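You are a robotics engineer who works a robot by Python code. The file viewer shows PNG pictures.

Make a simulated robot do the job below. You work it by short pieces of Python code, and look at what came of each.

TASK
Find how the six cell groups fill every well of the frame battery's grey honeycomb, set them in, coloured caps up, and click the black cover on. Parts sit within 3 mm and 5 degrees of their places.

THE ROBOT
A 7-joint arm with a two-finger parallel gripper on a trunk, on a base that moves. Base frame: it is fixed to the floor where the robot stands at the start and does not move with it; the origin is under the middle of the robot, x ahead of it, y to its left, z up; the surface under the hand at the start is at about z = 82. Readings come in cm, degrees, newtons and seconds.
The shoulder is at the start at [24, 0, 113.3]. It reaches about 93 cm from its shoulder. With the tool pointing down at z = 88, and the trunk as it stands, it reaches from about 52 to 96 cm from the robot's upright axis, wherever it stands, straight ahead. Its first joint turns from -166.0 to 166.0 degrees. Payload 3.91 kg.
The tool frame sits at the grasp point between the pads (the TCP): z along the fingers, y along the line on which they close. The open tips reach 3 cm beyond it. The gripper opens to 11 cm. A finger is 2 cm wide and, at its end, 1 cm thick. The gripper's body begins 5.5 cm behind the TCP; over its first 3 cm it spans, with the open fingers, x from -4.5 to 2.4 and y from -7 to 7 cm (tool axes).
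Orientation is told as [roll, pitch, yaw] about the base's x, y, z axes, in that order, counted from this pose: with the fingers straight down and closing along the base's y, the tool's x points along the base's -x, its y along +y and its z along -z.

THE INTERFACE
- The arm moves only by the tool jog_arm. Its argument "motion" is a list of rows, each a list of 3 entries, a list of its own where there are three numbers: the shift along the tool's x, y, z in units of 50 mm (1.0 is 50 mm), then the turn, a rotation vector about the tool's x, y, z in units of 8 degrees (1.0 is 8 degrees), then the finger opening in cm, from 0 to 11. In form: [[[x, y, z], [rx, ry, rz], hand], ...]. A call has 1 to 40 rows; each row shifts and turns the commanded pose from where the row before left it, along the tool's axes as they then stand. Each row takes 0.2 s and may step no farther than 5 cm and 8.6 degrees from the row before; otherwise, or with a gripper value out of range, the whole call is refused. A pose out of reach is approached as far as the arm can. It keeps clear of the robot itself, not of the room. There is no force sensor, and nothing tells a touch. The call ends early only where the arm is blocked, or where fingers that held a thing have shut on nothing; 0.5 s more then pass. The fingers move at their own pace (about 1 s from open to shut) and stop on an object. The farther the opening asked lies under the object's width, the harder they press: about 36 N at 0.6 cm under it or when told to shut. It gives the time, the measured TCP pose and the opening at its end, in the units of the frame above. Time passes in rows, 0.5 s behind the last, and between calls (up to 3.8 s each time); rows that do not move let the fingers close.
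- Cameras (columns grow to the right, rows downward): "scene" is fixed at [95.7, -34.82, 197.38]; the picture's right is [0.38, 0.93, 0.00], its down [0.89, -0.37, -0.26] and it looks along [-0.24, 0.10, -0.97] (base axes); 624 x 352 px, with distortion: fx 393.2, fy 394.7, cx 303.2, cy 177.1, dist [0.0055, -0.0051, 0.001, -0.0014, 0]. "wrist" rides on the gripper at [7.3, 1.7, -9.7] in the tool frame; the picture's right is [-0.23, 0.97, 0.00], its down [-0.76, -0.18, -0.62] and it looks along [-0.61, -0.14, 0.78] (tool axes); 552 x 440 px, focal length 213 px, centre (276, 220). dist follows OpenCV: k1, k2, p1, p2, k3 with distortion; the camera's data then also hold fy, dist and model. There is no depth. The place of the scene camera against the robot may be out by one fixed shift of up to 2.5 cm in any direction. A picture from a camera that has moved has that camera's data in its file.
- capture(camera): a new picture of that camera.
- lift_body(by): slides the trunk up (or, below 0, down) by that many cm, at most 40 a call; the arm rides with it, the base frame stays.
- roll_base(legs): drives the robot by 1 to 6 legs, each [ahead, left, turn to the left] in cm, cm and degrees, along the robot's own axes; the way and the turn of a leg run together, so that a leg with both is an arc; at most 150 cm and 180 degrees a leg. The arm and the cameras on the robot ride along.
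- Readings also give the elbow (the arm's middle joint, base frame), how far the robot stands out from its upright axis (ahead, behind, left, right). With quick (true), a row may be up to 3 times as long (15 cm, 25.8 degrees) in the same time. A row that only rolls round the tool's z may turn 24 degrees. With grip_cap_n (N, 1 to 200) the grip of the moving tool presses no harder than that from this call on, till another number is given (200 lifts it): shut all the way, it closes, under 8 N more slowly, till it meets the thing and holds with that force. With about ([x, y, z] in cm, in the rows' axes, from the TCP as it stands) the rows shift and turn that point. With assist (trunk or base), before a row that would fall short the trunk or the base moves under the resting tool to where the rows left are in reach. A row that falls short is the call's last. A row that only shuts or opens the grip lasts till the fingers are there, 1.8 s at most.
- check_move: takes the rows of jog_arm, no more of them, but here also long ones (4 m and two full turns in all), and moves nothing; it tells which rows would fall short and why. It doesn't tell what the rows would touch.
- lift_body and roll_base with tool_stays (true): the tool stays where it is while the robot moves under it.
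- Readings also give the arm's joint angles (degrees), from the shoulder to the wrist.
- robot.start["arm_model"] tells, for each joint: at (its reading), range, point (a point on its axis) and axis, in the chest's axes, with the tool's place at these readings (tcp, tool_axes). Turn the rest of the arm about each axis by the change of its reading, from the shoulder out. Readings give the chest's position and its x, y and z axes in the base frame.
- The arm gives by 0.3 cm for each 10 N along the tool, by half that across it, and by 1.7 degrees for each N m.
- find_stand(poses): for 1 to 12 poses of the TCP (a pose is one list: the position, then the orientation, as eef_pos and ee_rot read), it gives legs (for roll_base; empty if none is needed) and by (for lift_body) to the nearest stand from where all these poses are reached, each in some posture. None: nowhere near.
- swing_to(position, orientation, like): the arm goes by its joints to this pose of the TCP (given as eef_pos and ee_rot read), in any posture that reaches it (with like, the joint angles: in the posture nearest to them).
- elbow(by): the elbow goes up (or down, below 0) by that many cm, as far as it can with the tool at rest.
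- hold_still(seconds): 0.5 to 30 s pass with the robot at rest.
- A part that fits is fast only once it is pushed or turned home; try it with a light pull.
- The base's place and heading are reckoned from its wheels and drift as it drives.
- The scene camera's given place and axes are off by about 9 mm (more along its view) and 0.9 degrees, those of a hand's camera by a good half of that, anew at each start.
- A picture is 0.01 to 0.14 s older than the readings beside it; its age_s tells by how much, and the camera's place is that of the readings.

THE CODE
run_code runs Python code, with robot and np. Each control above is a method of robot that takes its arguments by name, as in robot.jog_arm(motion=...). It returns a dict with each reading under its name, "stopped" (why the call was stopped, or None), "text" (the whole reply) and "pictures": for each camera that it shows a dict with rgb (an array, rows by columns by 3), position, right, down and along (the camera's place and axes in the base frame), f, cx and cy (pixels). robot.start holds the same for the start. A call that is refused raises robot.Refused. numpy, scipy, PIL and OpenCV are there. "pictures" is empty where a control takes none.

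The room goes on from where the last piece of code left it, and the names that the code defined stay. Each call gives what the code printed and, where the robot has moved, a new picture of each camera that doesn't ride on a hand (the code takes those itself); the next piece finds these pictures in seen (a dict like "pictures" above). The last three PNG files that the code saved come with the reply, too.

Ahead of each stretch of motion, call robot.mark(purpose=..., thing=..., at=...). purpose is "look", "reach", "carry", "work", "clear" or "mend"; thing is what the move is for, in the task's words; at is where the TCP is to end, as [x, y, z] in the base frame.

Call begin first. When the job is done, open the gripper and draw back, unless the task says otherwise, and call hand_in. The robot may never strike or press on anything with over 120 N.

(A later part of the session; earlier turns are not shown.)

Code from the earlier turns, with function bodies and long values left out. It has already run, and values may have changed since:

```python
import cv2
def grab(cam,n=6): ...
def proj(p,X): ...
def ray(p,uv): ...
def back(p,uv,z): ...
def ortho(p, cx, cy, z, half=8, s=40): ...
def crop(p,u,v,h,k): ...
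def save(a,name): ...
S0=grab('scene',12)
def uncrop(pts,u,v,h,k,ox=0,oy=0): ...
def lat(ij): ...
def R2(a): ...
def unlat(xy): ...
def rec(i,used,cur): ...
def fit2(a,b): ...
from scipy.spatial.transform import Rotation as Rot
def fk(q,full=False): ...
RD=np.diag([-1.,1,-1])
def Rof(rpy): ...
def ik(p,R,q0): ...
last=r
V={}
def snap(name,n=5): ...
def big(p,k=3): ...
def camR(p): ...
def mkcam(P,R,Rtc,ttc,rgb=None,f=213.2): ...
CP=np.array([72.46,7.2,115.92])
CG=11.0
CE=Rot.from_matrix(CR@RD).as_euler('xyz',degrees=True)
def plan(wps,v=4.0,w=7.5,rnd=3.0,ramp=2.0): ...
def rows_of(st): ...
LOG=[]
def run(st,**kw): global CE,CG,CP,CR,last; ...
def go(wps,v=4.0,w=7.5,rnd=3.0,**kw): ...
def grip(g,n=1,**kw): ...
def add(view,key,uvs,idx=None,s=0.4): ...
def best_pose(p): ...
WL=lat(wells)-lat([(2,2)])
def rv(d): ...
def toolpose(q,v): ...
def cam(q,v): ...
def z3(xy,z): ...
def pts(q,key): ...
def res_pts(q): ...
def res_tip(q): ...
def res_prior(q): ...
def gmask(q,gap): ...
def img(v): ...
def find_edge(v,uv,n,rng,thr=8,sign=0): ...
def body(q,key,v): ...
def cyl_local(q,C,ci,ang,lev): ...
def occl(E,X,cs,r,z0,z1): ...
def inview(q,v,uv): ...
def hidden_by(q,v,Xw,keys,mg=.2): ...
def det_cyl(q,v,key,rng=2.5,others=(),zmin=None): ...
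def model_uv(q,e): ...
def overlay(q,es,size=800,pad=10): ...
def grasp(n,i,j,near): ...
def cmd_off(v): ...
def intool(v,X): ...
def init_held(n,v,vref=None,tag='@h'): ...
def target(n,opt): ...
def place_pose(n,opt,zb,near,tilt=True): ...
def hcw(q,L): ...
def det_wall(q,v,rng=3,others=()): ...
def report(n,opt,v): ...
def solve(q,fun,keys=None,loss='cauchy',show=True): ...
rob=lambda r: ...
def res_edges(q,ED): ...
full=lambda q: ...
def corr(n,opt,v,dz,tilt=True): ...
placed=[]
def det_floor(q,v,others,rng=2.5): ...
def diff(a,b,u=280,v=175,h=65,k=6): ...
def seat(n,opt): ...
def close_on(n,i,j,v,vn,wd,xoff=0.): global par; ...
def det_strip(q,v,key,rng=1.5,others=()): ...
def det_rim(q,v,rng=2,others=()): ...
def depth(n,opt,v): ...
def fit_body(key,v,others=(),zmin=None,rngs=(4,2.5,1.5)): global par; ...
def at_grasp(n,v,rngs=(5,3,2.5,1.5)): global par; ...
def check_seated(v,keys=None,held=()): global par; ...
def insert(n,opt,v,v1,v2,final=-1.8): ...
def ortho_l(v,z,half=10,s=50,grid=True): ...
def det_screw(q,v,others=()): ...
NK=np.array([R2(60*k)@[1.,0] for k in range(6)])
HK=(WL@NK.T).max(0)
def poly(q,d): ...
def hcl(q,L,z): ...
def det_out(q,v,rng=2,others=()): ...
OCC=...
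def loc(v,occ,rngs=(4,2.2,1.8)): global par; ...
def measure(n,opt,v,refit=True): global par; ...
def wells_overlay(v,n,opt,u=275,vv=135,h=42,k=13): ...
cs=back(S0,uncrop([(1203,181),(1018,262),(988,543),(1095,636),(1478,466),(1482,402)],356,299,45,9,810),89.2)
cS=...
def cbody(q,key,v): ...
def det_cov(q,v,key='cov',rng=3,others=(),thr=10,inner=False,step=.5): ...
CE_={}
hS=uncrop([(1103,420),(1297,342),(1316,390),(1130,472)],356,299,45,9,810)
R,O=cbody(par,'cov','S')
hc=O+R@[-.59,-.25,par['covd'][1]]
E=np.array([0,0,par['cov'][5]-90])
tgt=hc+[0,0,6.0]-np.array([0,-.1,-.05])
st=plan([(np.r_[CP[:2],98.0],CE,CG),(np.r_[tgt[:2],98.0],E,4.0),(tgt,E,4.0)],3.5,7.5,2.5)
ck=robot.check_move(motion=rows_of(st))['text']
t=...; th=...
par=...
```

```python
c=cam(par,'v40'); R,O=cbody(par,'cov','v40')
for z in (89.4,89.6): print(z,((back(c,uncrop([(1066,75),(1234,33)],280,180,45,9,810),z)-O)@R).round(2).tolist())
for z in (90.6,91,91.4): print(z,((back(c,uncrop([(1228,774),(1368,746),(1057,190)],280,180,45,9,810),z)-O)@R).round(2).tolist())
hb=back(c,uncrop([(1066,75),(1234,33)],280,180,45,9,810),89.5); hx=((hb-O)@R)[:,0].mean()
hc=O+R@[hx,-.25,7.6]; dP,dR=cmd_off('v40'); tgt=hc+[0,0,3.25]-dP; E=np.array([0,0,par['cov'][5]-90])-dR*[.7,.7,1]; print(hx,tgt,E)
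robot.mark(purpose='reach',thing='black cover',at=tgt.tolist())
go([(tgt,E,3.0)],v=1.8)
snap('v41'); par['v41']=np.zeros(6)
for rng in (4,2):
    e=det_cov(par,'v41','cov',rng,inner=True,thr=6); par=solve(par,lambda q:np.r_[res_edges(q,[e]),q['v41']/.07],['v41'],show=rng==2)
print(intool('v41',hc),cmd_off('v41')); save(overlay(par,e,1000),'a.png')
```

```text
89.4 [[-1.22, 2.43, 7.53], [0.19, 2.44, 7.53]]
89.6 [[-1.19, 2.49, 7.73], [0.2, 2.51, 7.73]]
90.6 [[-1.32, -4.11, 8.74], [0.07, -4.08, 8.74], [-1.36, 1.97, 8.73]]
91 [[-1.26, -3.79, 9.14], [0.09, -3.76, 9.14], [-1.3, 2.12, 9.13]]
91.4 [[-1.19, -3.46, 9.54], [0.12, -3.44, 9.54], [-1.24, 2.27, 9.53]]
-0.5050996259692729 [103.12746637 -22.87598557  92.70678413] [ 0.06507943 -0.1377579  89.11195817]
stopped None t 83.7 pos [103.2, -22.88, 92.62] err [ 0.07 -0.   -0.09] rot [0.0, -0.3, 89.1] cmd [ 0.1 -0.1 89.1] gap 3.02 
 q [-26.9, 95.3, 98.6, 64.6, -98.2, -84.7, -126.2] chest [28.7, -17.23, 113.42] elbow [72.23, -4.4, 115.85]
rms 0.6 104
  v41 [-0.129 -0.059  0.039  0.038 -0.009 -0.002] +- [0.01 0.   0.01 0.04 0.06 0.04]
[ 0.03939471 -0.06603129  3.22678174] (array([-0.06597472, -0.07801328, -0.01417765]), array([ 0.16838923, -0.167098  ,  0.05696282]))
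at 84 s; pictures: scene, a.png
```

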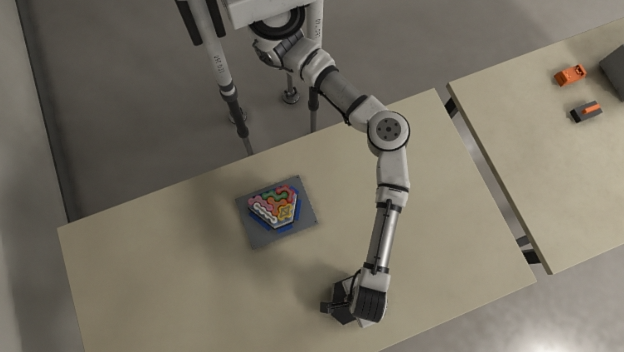

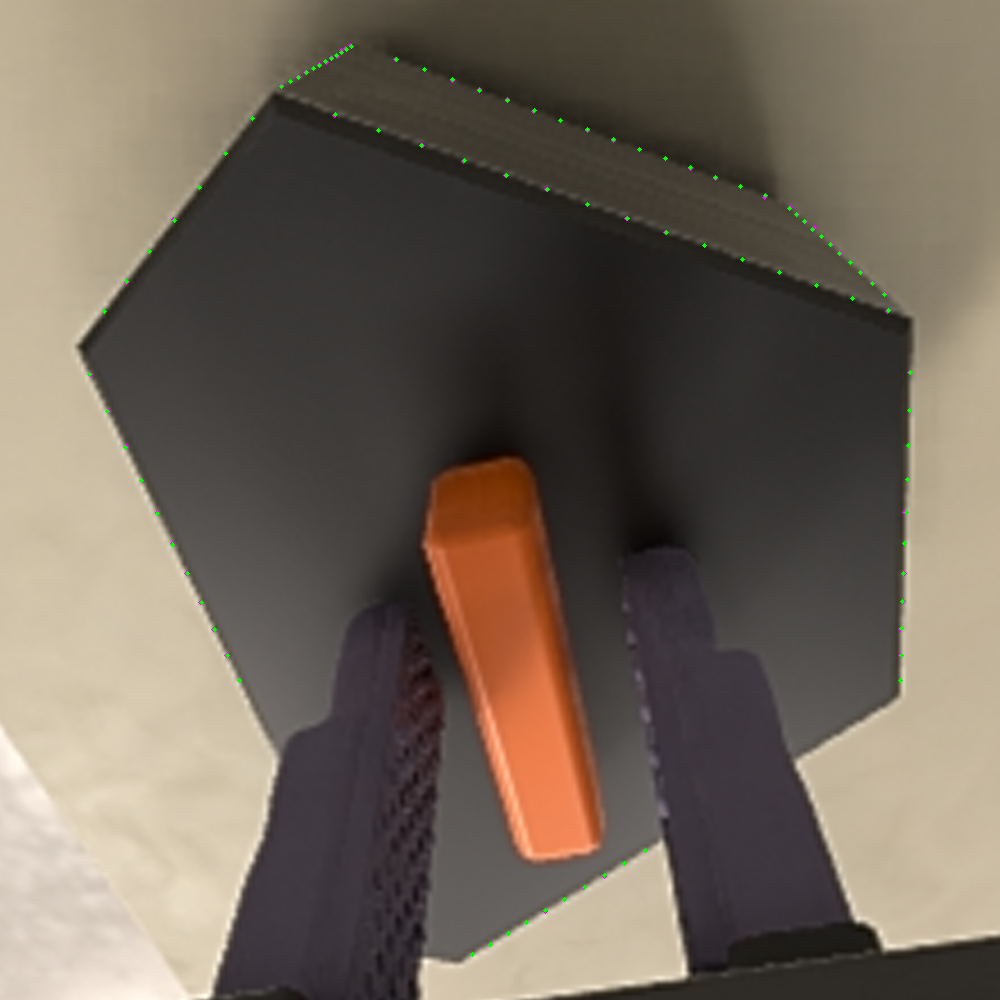

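```python
grip(0); snap('v42'); P_,R_=toolpose(par,'v41'); Rt=R_@RD; Rb,O=cbody(par,'cov','v41')
par['cov@h']=np.r_[Rt.T@(O-P_),Rot.from_matrix(Rt.T@Rb).as_euler('zyx',degrees=True)[::-1]]; print(par['cov@h'].round(2))
def fit_cov(v,key='cov@h',rngs=(3,2,1.5)):
    global par
    for rng in rngs:
        e=det_cov(par,v,key,rng,inner=True,thr=6); a0=par[key].copy(); par=solve(par,lambda q:np.r_[res_edges(q,[e]),(q[key]-a0)/2],[key],show=rng==rngs[-1])
    return e
e=fit_cov('v42'); COV0=par['cov@h'].copy()
assert 1.0<last['finger_gap']<1.7 and np.abs(COV0[3:5]).max()<1.5
def cov_pose(zb,tilt=True):
    a=par['cov@h']; w=par['well']; Rb=Rot.from_euler('zyx',a[[5,4,3]],degrees=True).as_matrix()
    Rt=rv([0,0,w[2]])@Rb.T if tilt else rv([0,0,w[2]-a[5]])
    return np.r_[w[:2],zb]-Rt@a[:3],Rot.from_matrix(Rt).as_euler('xyz',degrees=True)
P,E=cov_pose(91.8,False); P=P-np.array([.03,-.08,-.1]); print(P,E)
st=plan([(np.r_[CP[:2],95.5],CE,CG),(np.r_[CP[:2]+[-3,-1],104.5],CE+[0,0,-35],CG),(np.r_[P[:2],105],E,CG),(P,E,CG)],2.6,11,2.0,3)
ck=robot.check_move(motion=rows_of(st))['text']; print(len(st),ck); assert 'every row' in ck
robot.mark(purpose='carry',thing='black cover',at=P.tolist())
run(st,quick=True)
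snap('v43'); e=fit_cov('v43'); save(big(V['v43'])[:950],'w.png')
```

```text
stopped None t 84.5 pos [103.2, -22.84, 92.64] err [ 0.07  0.04 -0.07] rot [-0.1, 0.0, 89.1] cmd [ 0.1 -0.1 89.1] gap 1.32 
 q [-27.0, 95.2, 98.4, 64.6, -98.4, -84.6, -126.0] chest [28.7, -17.22, 113.42] elbow [72.17, -4.31, 115.93]
[ -0.34   0.45 -10.82   0.08   0.36  89.79]
rms 0.54 101
  cov@h [ -0.304   0.53  -10.83    0.02    0.029  89.848] +- [0.01 0.01 0.01 0.1  0.06 0.06]
[ 71.33001269 -32.91648911 102.73046251] [  0.           0.         -90.93250287]
22 every row is in reach
stopped None t 89.4 pos [71.36, -32.93, 102.66] err [ 0.03 -0.01 -0.07] rot [0.1, -0.1, -90.9] cmd [  0.    0.  -90.9] gap 1.32 
 q [-39.5, 95.8, 75.9, 128.7, -103.4, -97.1, 0.3] chest [28.7, -17.22, 113.41] elbow [68.52, 2.9, 117.65]
rms 0.59 84
  cov@h [ -0.313   0.536 -10.85    0.058   0.078  89.876] +- [0.01 0.01 0.01 0.12 0.07 0.06]
at 89 s; pictures: scene, w.png
```

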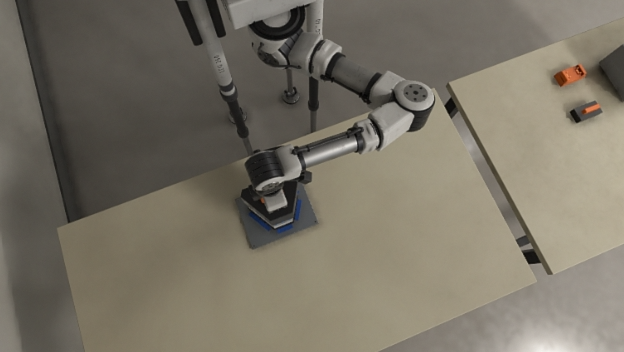

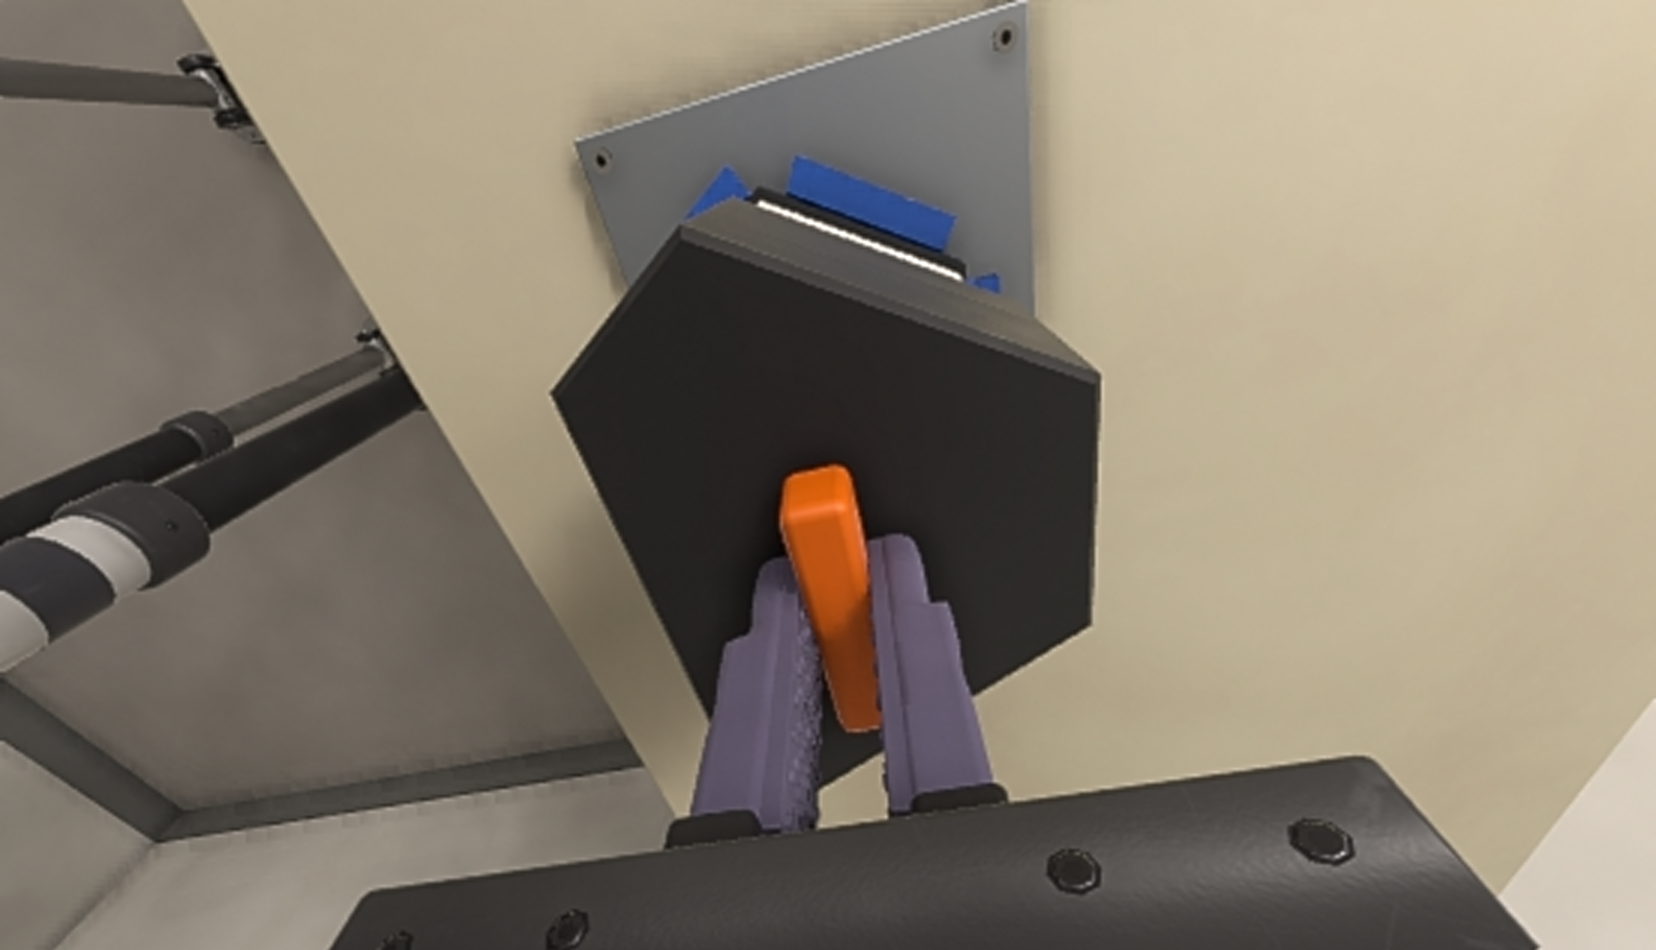

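```python
Pg=poly(par,1.7); TK=np.c_[-NK[:,1],NK[:,0]]
par['blk']=np.array([1.8,2.9,-1.9,-3.0]); BK=[0,1,2,3,5]
par['blks']=np.array([[((Pg[k]+Pg[(k+1)%6])/2)@TK[k]+s*.375*np.linalg.norm(Pg[k]-Pg[(k+1)%6]) for s in(-1,1)] for k in range(6)]).ravel()
def covmask(q,v,key='cov@h',dil=3):
    R,O=cbody(q,key,v); Pg=poly(q,q['covd'][0]); X=np.vstack([z3(Pg,0),z3(Pg,q['covd'][1])])@R.T+O
    h=cv2.convexHull(proj(cam(q,v),X).astype(np.float32)); return lambda uv:np.array([cv2.pointPolygonTest(h,(float(a),float(b)),True)<-dil for a,b in uv])
def det_blk(q,v,rng=2,others=(),cover=None):
    c=cam(q,v); E=(c['position'][:2]-q['well'][:2])@R2(q['well'][2]); L=[]; S=q['blks'].reshape(6,2); d1,d2=q['blk'][:2]
    for k in BK:
        en,et=E@NK[k]-HK[k]*q['pitch'][0],E@TK[k]
        if en<-3: continue
        for s in np.linspace(.1,.9,int((S[k,1]-S[k,0])/.5)):
            L.append((k,s,1,en>d2,0))
            if en>d1: L.append((k,s,0,0,0))
        for u in(.3,.5,.7):
            if en>.5: L+=[(k,0,u,et<S[k,0],1),(k,1,u,et>S[k,1],1)]
    L=np.array(L,float)
    def f(q,L,t=0):
        k=L[:,0].astype(int); S=q['blks'].reshape(6,2); b=q['blk']; s=S[k,0]+(S[k,1]-S[k,0])*L[:,1]+t*(1-L[:,4]); d=HK[k]*q['pitch'][0]+b[0]+(b[1]-b[0])*L[:,2]+t*L[:,4]
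        return hcl(q,NK[k]*d[:,None]+TK[k]*s[:,None],np.where(L[:,3]>0,b[3],b[2]))
    X=f(q,L); uv=proj(c,X); t=proj(c,f(q,L,.01))-uv; nn=np.c_[t[:,1],-t[:,0]]; nn/=np.linalg.norm(nn,axis=1)[:,None]
    I=img(v); bl=(I[...,2]-I[...,0])/(I.sum(-1)+30)*300; V['_b']={'sm':np.dstack([bl]*3)}
    m,ok=find_edge('_b',uv,nn,rng,12); del V['_b']; ok&=inview(q,v,uv)&~hidden_by(q,v,X,others,.2)
    if cover: ok&=covmask(q,v,cover)(uv)
    L2=L[ok]; return dict(v=v,fn=lambda q:f(q,L2),uv=m[ok],n=nn[ok],s=.35)
BO={v:['red@h','orange@s','green@s','yellow@s'] for v in('v22','v23','v25')}; BO.update({v:OCC[v] for v in('v10','v13','v16')}); BO.update({'v28':['white@h']+placed[:4],'v35':placed,'v37':placed+['pink@h']})
for rng in (5,3,2):
    EB=[det_blk(par,v,rng,o) for v,o in BO.items()]; par=solve(par,lambda q:res_edges(q,EB),['blk','blks'],show=rng==2)
def sub(e,ok): return dict(e,fn=lambda q:e['fn'](q)[ok],uv=e['uv'][ok],n=e['n'][ok])
def cov_measure(v,key='cov@h'):
    global par
    par[v]=np.zeros(6); ec=fit_cov(v,key) if key=='cov@h' else None
    for rng in (3,2,1.5):
        eo=det_out(par,v,rng); es=[det_blk(par,v,rng,cover=key)]
        if len(eo['uv']): es.append(sub(eo,covmask(par,v,key,1.8)(eo['uv'])))
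        sc=[o for o in det_screw(par,v) if covmask(par,v,key,4)([o[3]])[0]]
        rs=lambda q:rob(np.array([(proj(cam(q,v),pts(q,'screw'))[o[2]]-o[3])/.25 for o in sc]).ravel())
        par=solve(par,lambda q:np.r_[res_edges(q,es),rs(q),q[v]/np.array([.07,.07,.05,.08,.08,.12])],[v],show=rng==1.5)
    if ec is None: ec=fit_cov(v,key)
    R,O=cbody(par,key,v); w=par['well']
    print('n',[len(e['uv']) for e in es],'res',[res_edges(par,[e]).mean().round(2) for e in es if len(e['uv'])],rs(par).round(1),[x.round(2) for x in cmd_off(v)])
    print('cover - seat',(O-np.r_[w[:2],w[3]-1.78]).round(3),'yaw',round(np.degrees(np.arctan2(R[1,0],R[0,0]))-w[2],2),'tilt',np.degrees(R[:2,2]).round(2))
    return es+[ec]
es=cov_measure('v43'); save(np.hstack([overlay(par,es,800),overlay(par,EB[0],800)]),'a.png')
```

```text
rms 0.77 499
  blk [ 1.673  2.91  -2.085 -2.765] +- [0.   0.   0.02 0.03]
  blks [-2.305  4.243 -2.114  3.996 -1.552  1.527 -3.571  5.636 -0.736  0.736 -5.87   1.787] +- [ 0.02 10.    0.02  0.01  0.01  0.01  0.01  0.01 10.   10.    0.02  0.02]
rms 0.59 84
  cov@h [ -0.313   0.537 -10.851   0.062   0.075  89.877] +- [0.01 0.01 0.01 0.12 0.06 0.06]
rms 0.39 61
  v43 [-0.024  0.02  -0.013  0.01   0.005 -0.071] +- [0.03 0.03 0.04 0.07 0.07 0.08]
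n [37, 8] res [np.float64(-0.06), np.float64(0.24)] [ 0.5 -1.2 -0.2 -0.7] [array([ 0.09,  0.03, -0.07]), array([-0.03, -0.07, -0.05])]
cover - seat [0.084 0.115 7.892] yaw -0.02 tilt [-0.13 -0.04]
at 89 s; pictures: a.png
```

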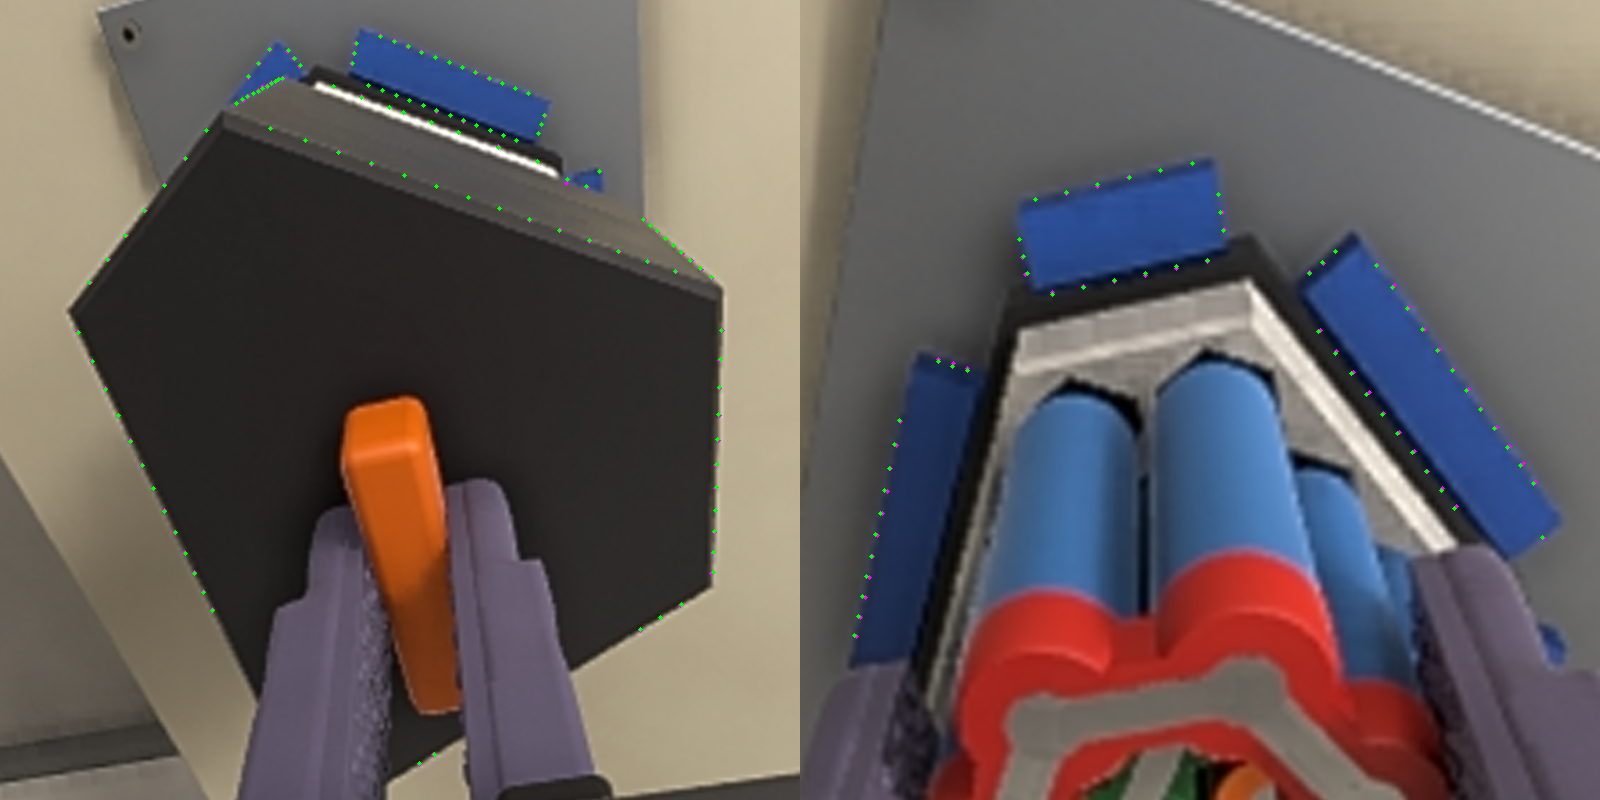

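```python
def cov_corr(v,zb):
    P,E=cov_pose(zb,True); Pn,Rn=toolpose(par,v)
    return V[v]['CP']+P-Pn,Rot.from_matrix(Rof(E)@Rn.T@V[v]['CR']@RD).as_euler('xyz',degrees=True)
P1,E=cov_corr('v43',91.2); P,_=cov_corr('v43',par['well'][3]+.45); print(P,E)
robot.mark(purpose='carry',thing='black cover',at=P.tolist())
go([(P1,E,CG),(P,E,CG)],v=1.5,rnd=.3)
snap('v44'); es=cov_measure('v44'); V['S44']=grab('scene',8)
save(np.hstack([crop(V['v44'],285,85,55,7.28)[:800],crop(V['S44'],275,208,40,10)]),'a.png')
```

```text
[ 71.27101132 -33.02312041  97.06975124] [ -0.13218995  -0.0453181  -90.90887004]
stopped None t 90.8 pos [71.43, -32.99, 96.97] err [ 0.16  0.03 -0.1 ] rot [0.0, -0.1, -90.8] cmd [ -0.1  -0.  -90.9] gap 1.32 
 q [-39.9, 92.6, 84.0, 130.8, -95.9, -92.7, -0.3] chest [28.72, -17.23, 113.36] elbow [68.49, 3.13, 115.53]
rms 0.59 99
  cov@h [ -0.297   0.54  -10.852   0.14   -0.059  89.908] +- [0.01 0.01 0.01 0.1  0.06 0.06]
rms 0.48 41
  v44 [-0.087 -0.     0.004 -0.004  0.027 -0.115] +- [0.02 0.02 0.03 0.08 0.08 0.08]
n [27] res [np.float64(-0.08)] [ 0.2 -0.5] [array([ 0.07,  0.06, -0.2 ]), array([ 0.02, -0.09, -0.05])]
cover - seat [-0.02   0.026  2.097] yaw 0.03 tilt [-0.1   0.09]
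at 91 s; pictures: scene, a.png
```

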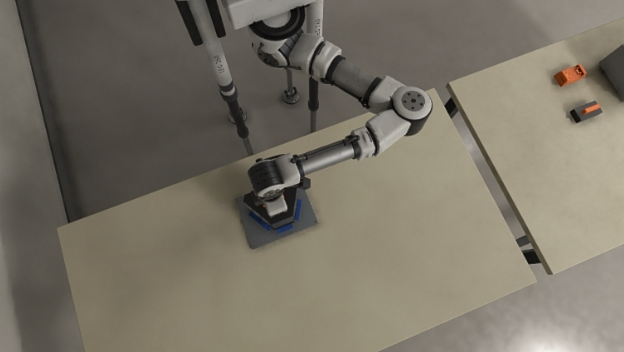

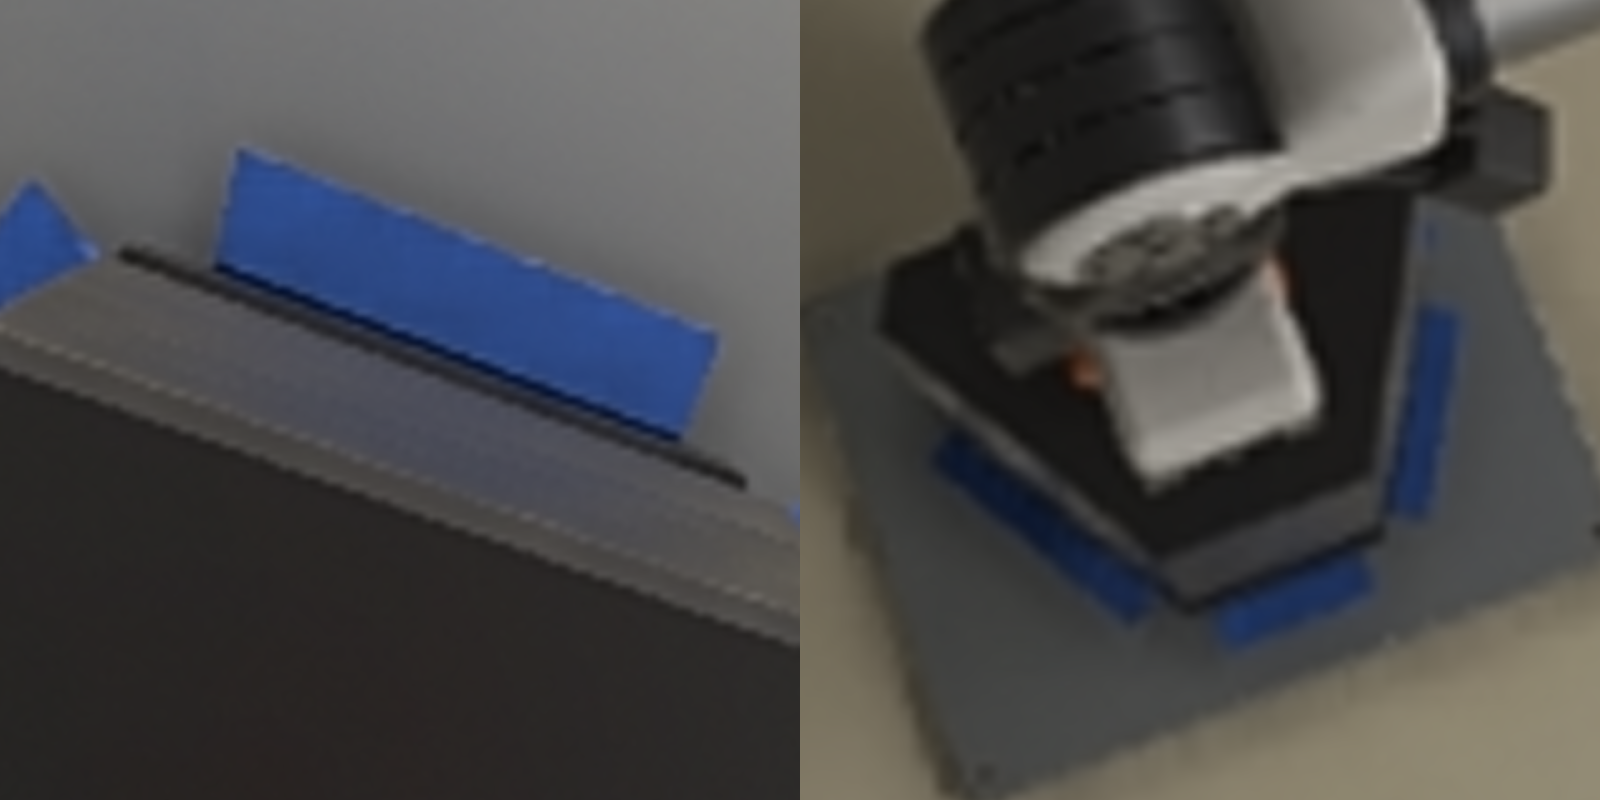

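```python
def cov_z(v,key='cov@h'): return cbody(par,key,v)[1][2]-(par['well'][3]-1.78)
robot.mark(purpose='carry',thing='black cover',at=(CP+[.02,-.025,-1.1]).tolist())
go([(CP+[.02,-.025,-1.1],CE,CG)],v=.7)
snap('v45'); es=cov_measure('v45')
if cov_z('v45')<1.25:
    robot.mark(purpose='work',thing='black cover',at=(CP-[0,0,1.5]).tolist())
    go([(CP-[0,0,1.5],CE,CG)],v=.5)
    snap('v46'); es=cov_measure('v46')
V['S46']=grab('scene',8)
save(np.hstack([crop(V[es[0]['v']],285,85,55,7.28)[:800],crop(V['S46'],275,208,40,10)]),'a.png')
```

```text
stopped None t 91.9 pos [71.31, -33.03, 96.12] err [0.02 0.02 0.15] rot [0.1, 0.0, -90.8] cmd [ -0.1  -0.  -90.9] gap 1.32 
 q [-39.7, 91.9, 85.3, 130.9, -94.5, -92.2, -0.4] chest [28.71, -17.23, 113.37] elbow [68.58, 3.33, 114.64]
rms 0.62 97
  cov@h [ -0.297   0.542 -10.848   0.168  -0.044  89.901] +- [0.01 0.01 0.01 0.1  0.06 0.06]
rms 0.47 42
  v45 [ 0.026 -0.007 -0.039 -0.015 -0.008 -0.163] +- [0.02 0.02 0.03 0.08 0.08 0.08]
n [28] res [np.float64(-0.05)] [ 0.5 -0.8] [array([0.04, 0.02, 0.03]), array([-0.03, -0.18, -0.07])]
cover - seat [-0.008 -0.054  1.23 ] yaw 0.0 tilt [-0.21  0.12]
stopped None t 93.3 pos [71.26, -33.01, 94.65] err [-0.03  0.04  0.18] rot [0.0, 0.0, -90.8] cmd [ -0.1  -0.  -90.9] gap 1.32 
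 q [-39.7, 90.9, 87.1, 131.0, -92.6, -91.6, -0.4] chest [28.68, -17.2, 113.39] elbow [68.54, 3.27, 114.12]
rms 0.8 94
  cov@h [ -0.327   0.566 -10.842   0.381   0.176  89.783] +- [0.01 0.01 0.01 0.13 0.08 0.07]
rms 0.51 42
  v46 [ 0.087  0.035  0.053  0.018 -0.027 -0.145] +- [0.02 0.02 0.03 0.08 0.08 0.07]
n [28] res [np.float64(-0.15)] [ 0.3 -0.6] [array([0.05, 0.03, 0.25]), array([ 0.12, -0.15, -0.04])]
cover - seat [ 0.02   0.016 -0.038] yaw -0.08 tilt [-0.4  -0.24]
at 93 s; pictures: scene, a.png
```

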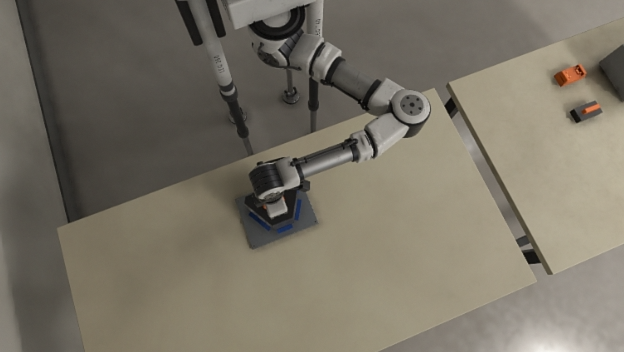

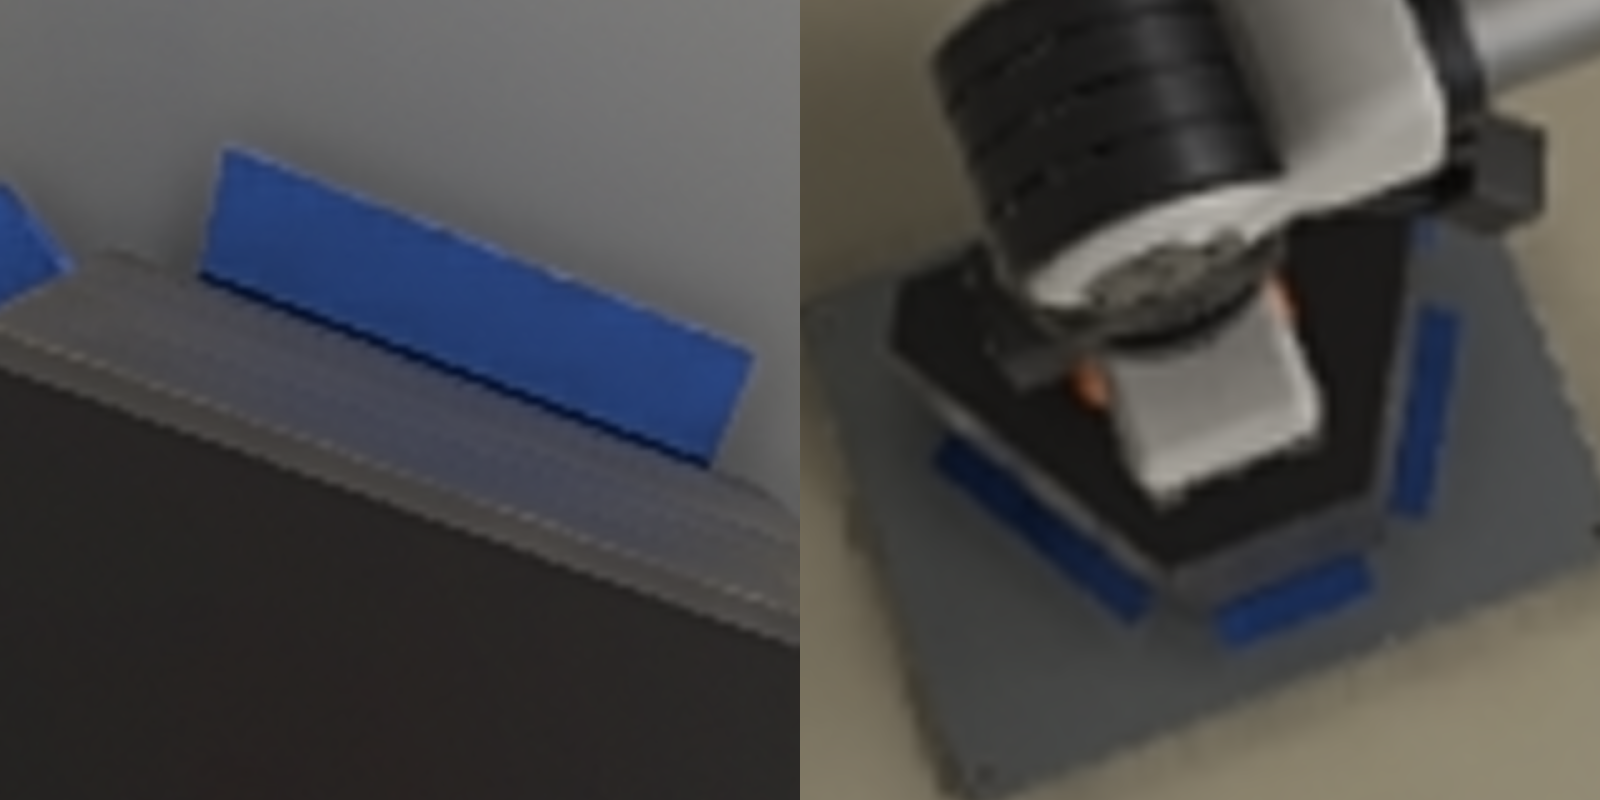

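```python
Z0=CP[2]+.27
robot.mark(purpose='work',thing='black cover',at=(CP-[0,0,1.0]).tolist())
go([(CP-[0,0,1.0],CE,CG)],v=.4)
snap('v47'); es=cov_measure('v47')
save(np.hstack([crop(V['v47'],285,85,55,7.28)[:800],diff('v46','v47',280,140,100,4)]),'a.png')
```

```text
stopped None t 94.5 pos [71.25, -33.01, 94.64] err [-0.04  0.04  1.17] rot [0.3, 0.0, -90.9] cmd [ -0.1  -0.  -90.9] gap 1.32 
 q [-39.7, 90.8, 87.2, 131.0, -92.2, -91.6, -0.4] chest [28.66, -17.2, 113.24] elbow [68.78, 3.07, 113.99]
rms 0.71 94
  cov@h [ -0.328   0.528 -10.854   0.13    0.189  89.775] +- [0.01 0.01 0.01 0.12 0.07 0.06]
rms 0.44 42
  v47 [ 0.01   0.014  0.052  0.012 -0.005 -0.099] +- [0.02 0.02 0.03 0.08 0.08 0.07]
n [28] res [np.float64(-0.14)] [ 0.2 -0.4] [array([0.03, 0.04, 1.24]), array([ 0.07, -0.4 , -0.1 ])]
cover - seat [ 0.009  0.013 -0.06 ] yaw -0.15 tilt [-0.4  -0.21]
at 95 s; pictures: scene, a.png
```

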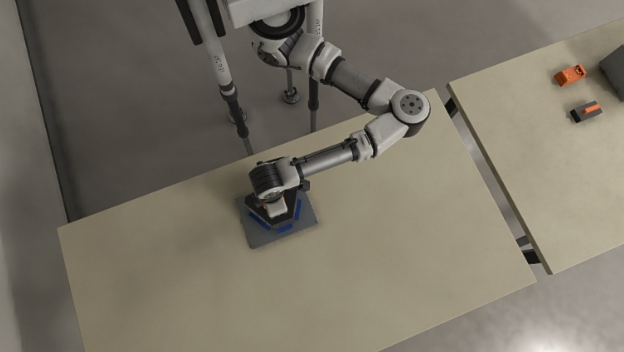

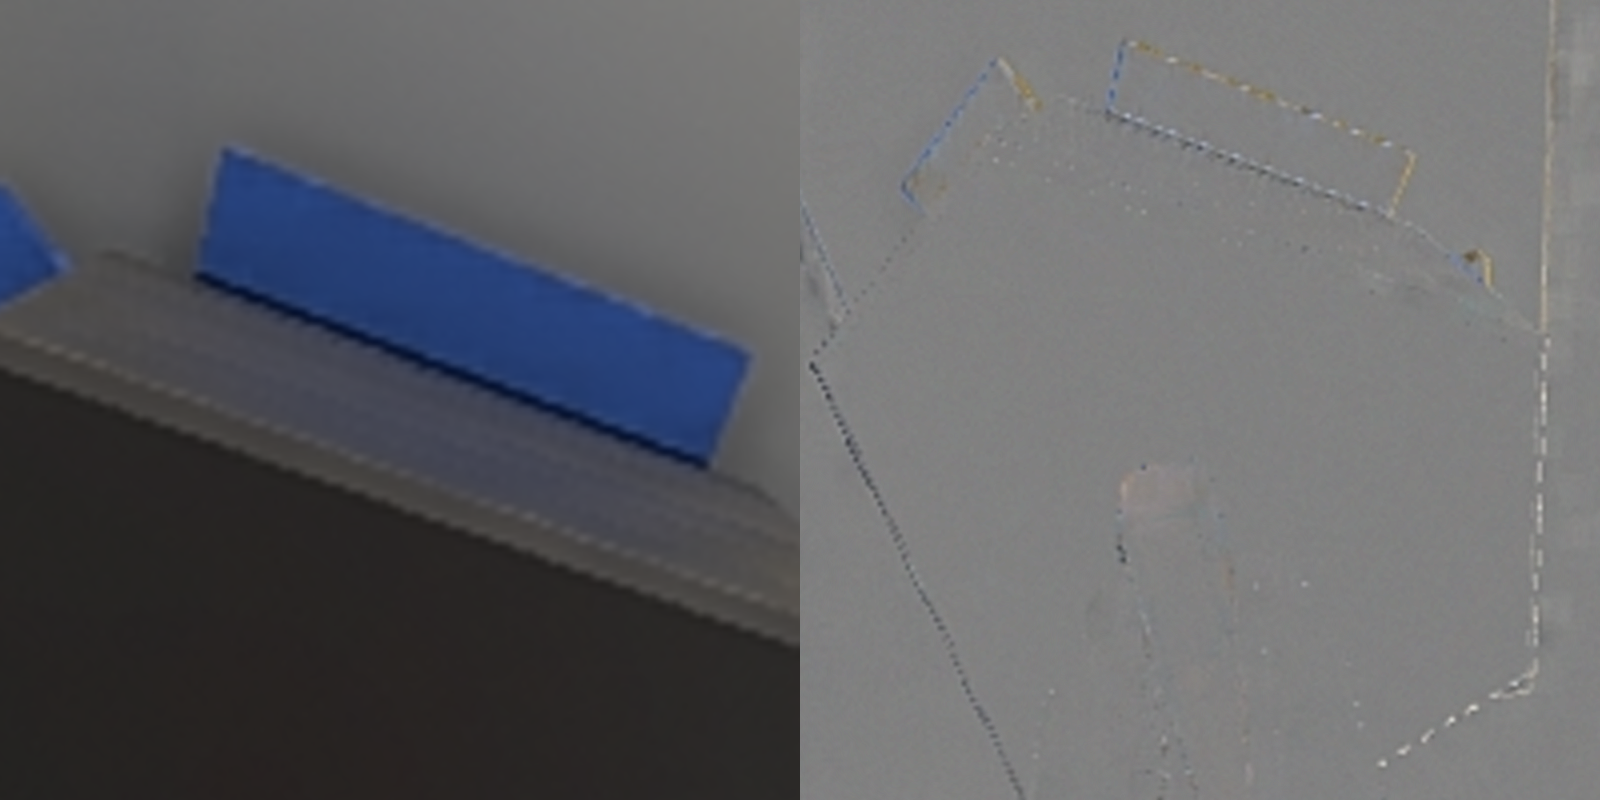

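```python
P=np.r_[CP[:2],Z0+.45]
robot.mark(purpose='work',thing='black cover',at=P.tolist())
go([(P,CE,CG)],v=.5)
snap('v48'); es=cov_measure('v48')
save(np.hstack([crop(V['v48'],285,85,55,7.28)[:800],diff('v46','v48',280,140,100,4)]),'a.png')
```

```text
stopped None t 96.3 pos [71.21, -33.13, 95.26] err [-0.08 -0.08  0.07] rot [0.2, 0.0, -90.9] cmd [ -0.1  -0.  -90.9] gap 1.32 
 q [-39.5, 91.0, 86.2, 131.0, -93.2, -92.2, -0.6] chest [28.66, -17.37, 113.29] elbow [68.63, 3.05, 114.39]
rms 0.72 94
  cov@h [ -0.296   0.514 -10.848  -0.043  -0.057  89.878] +- [0.01 0.01 0.01 0.11 0.07 0.06]
rms 0.44 43
  v48 [-0.002 -0.008  0.001 -0.008 -0.001 -0.139] +- [0.02 0.02 0.03 0.08 0.08 0.07]
n [29] res [np.float64(-0.13)] [ 0.5 -0.3] [array([ 0.03, -0.12,  0.04]), array([ 0.14, -0.2 , -0.07])]
cover - seat [-0.037 -0.16   0.466] yaw -0.01 tilt [-0.02 -0.04]
at 96 s; pictures: scene, a.png
```

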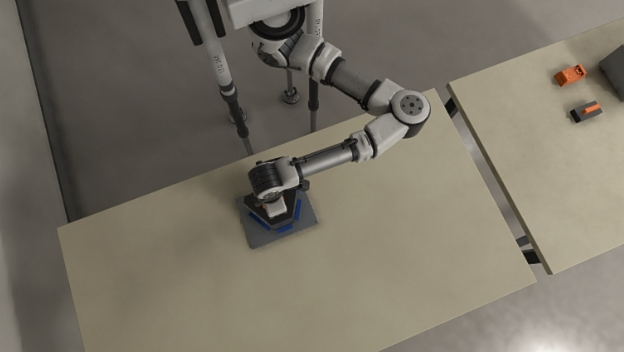

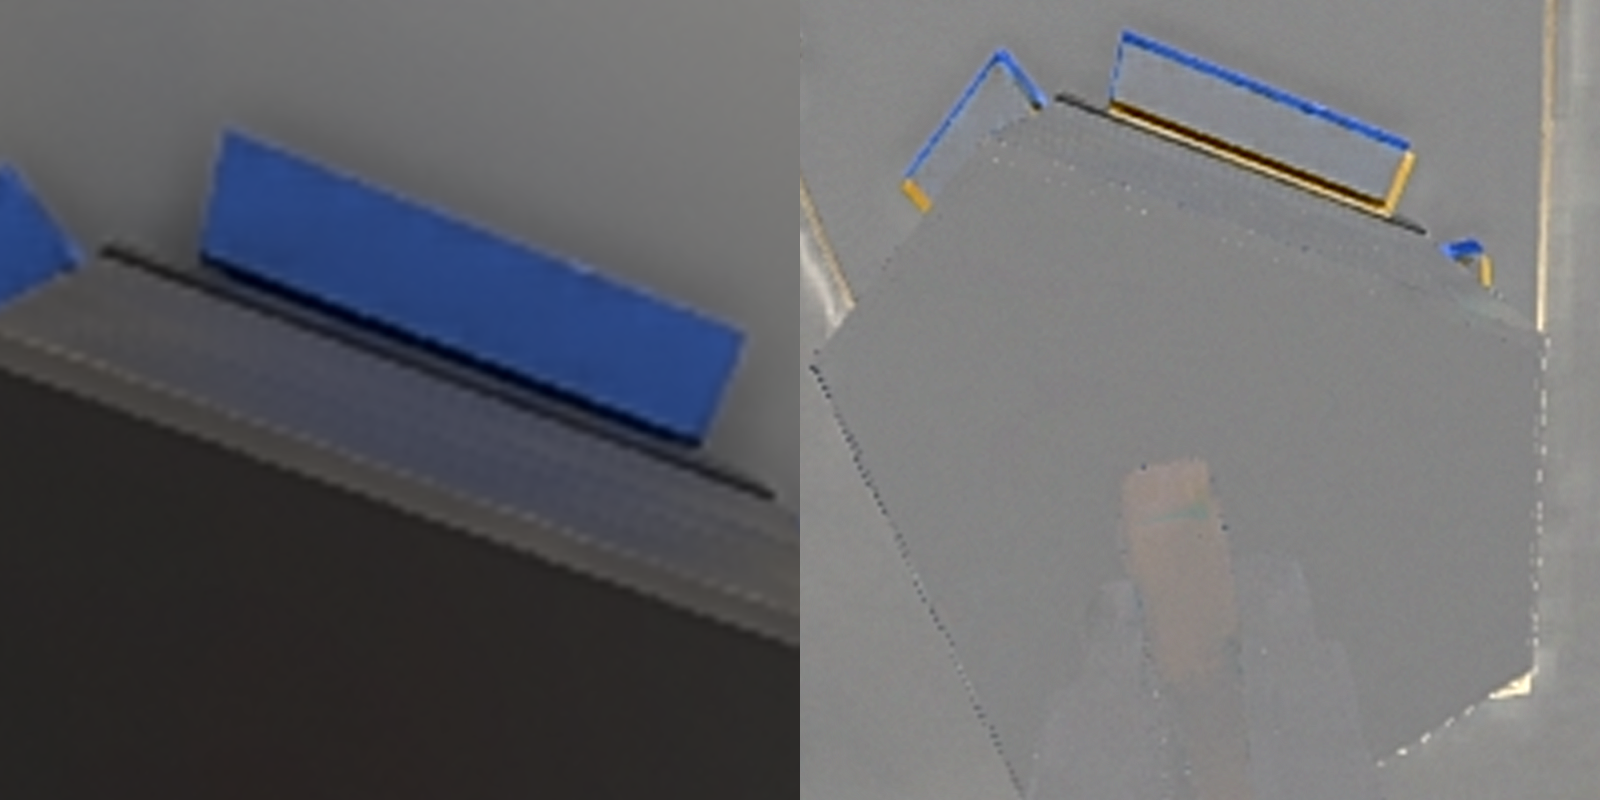

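```python
for cp,ce,r in LOG[-6:]: print(cp.round(2),r['eef_pos'],r['robot x, y, heading'],r['chest position'],r['chest axes'],r['trunk travel left (down, up)'])
P=np.r_[CP[:2]+[.03,.12],Z0+7.6]
robot.mark(purpose='mend',thing='black cover',at=P.tolist())
go([(np.r_[P[:2],CP[2]+.6],CE,CG),(P,CE,CG)],v=1.8,rnd=.3)
snap('v49'); es=cov_measure('v49'); V['S49']=grab('scene',8)
save(np.hstack([crop(V['v49'],285,85,55,7.28)[:800],crop(V['S49'],275,208,40,10)]),'a.png')
```

```text
[ 71.33 -32.92 102.73] [71.36, -32.93, 102.66] [14.59, -17.32, -0.2] [28.7, -17.22, 113.41] [[1.0, -0.0003, 0.0], [0.0003, 1.0, 0.0], [0.0, 0.0, 1.0]] [-64.8, 3.5]
[ 71.27 -33.02  97.07] [71.43, -32.99, 96.97] [14.59, -17.33, -0.2] [28.72, -17.23, 113.36] [[1.0, -0.0003, -0.0002], [0.0003, 1.0, 0.0], [0.0002, 0.0, 1.0]] [-64.8, 3.5]
[ 71.29 -33.05  95.97] [71.31, -33.03, 96.12] [14.59, -17.33, -0.2] [28.71, -17.23, 113.37] [[1.0, -0.0003, -0.0001], [0.0003, 1.0, 0.0001], [0.0001, -0.0001, 1.0]] [-64.8, 3.5]
[ 71.29 -33.05  94.47] [71.26, -33.01, 94.65] [14.59, -17.32, -0.2] [28.68, -17.2, 113.39] [[1.0, -0.0002, 0.0002], [0.0002, 1.0, -0.0003], [-0.0002, 0.0003, 1.0]] [-64.8, 3.5]
[ 71.29 -33.05  93.47] [71.25, -33.01, 94.64] [14.59, -17.33, -0.2] [28.66, -17.2, 113.24] [[1.0, -0.0005, 0.0016], [0.0005, 1.0, -0.0005], [-0.0016, 0.0005, 1.0]] [-64.8, 3.5]
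[ 71.29 -33.05  95.19] [71.21, -33.13, 95.26] [14.59, -17.33, -0.2] [28.66, -17.37, 113.29] [[1.0, -0.0004, -0.0003], [0.0004, 1.0, 0.0], [0.0003, 0.0, 1.0]] [-64.8, 3.5]
stopped None t 97.7 pos [71.4, -32.99, 102.33] err [ 0.08 -0.06 -0.01] rot [0.2, -0.1, -91.0] cmd [ -0.1  -0.  -90.9] gap 1.32 
 q [-39.5, 96.3, 76.7, 128.7, -103.3, -96.2, 0.3] chest [28.63, -17.36, 113.33] elbow [68.21, 2.75, 117.95]
rms 0.6 86
  cov@h [ -0.31    0.521 -10.849  -0.028   0.041  89.889] +- [0.01 0.01 0.01 0.12 0.07 0.06]
rms 0.71 65
  v49 [ 0.024  0.037  0.005  0.008 -0.001 -0.027] +- [0.03 0.03 0.04 0.07 0.07 0.07]
n [38, 11] res [np.float64(0.17), np.float64(-1.27)] [-0.1  0.2  0.4 -0.5] [array([ 0.14, -0.07, -0.07]), array([-0.01, -0.22, -0.08])]
cover - seat [ 0.108 -0.003  7.498] yaw -0.02 tilt [-0.06  0.02]
at 98 s; pictures: scene, a.png
```

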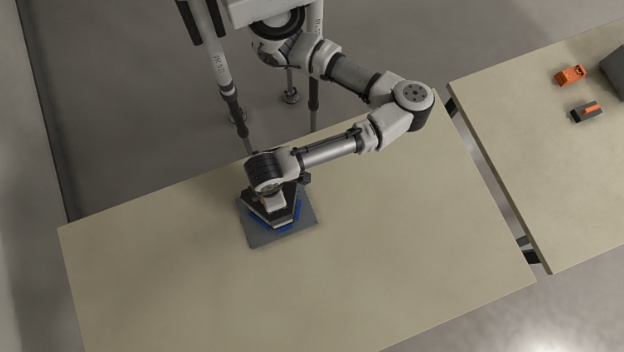

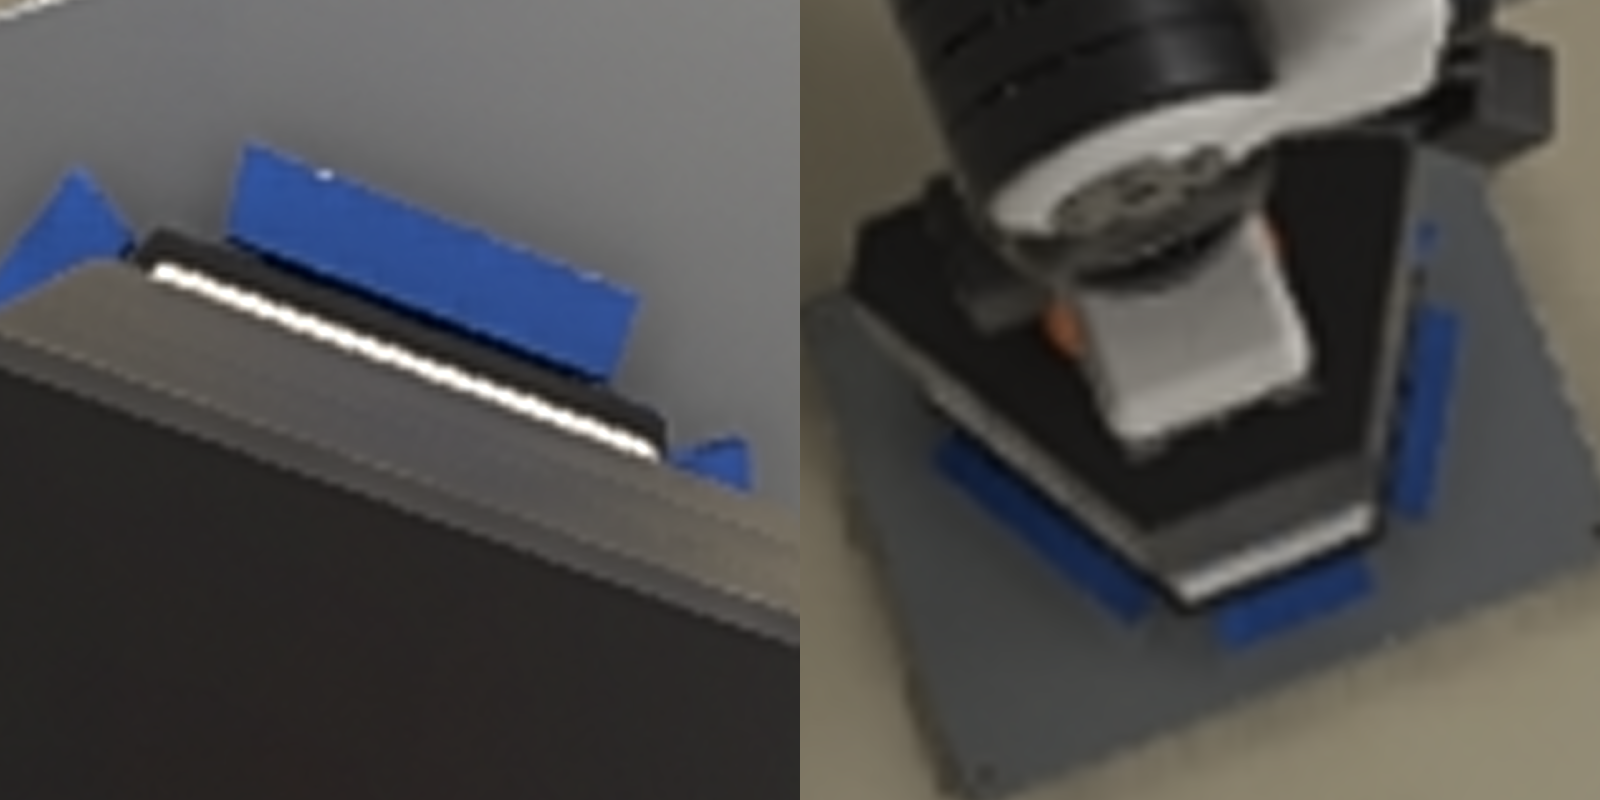

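```python
def bat_shift(v):
    q=dict(par); es=[det_blk(q,v,1.5,cover='cov@h')]; sc=[o for o in det_screw(q,v) if covmask(q,v,'cov@h',4)([o[3]])[0]]
    rs=lambda q:rob(np.array([(proj(cam(q,v),pts(q,'screw'))[o[2]]-o[3])/.25 for o in sc]).ravel())
    q=solve(q,lambda q:np.r_[res_edges(q,es),rs(q),q[v]/np.array([.07,.07,.05,.08,.08,.12])],[v],show=False)
    eo=det_out(q,v,2); eo=sub(eo,covmask(q,v,'cov@h',1.5)(eo['uv'])); w0=q['well'].copy()
    q2=solve(q,lambda q:np.r_[res_edges(q,[eo]),(q['well']-w0)/np.array([.2,.2,.3,.001])],['well'],show=False)
    print(v,'normal shift',((q2['well']-w0)[:2]@NK[1]).round(3),(q2['well']-w0).round(3),'cover-nominal',(cbody(q,'cov@h',v)[1][:2]-w0[:2]).round(3)); return q
qs={v:bat_shift(v) for v in('v43','v49')}
ims=[]
for v in qs:
    keep=par; par=qs[v]; ims.append(ortho_l(v,83.9,10,70)[500:1200,850:1350]); par=keep
save(np.hstack(ims+[128+(ims[1].astype(float)-ims[0])]),'a.png')
a,b=[ortho_l(v,83.9,10,50)[600:900,200:800].astype(float) for v in('S40','S49')]
save(np.vstack([a*1.6,b*1.6,128+2*(b-a)]),'b.png')
```

```text
v43 normal shift 0.004 [ 0.002  0.004  0.063 -0.   ] cover-nominal [0.07  0.114]
v49 normal shift -0.068 [-0.035 -0.058 -0.018  0.   ] cover-nominal [ 0.099 -0.012]
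at 98 s; pictures: a.png, b.png
```

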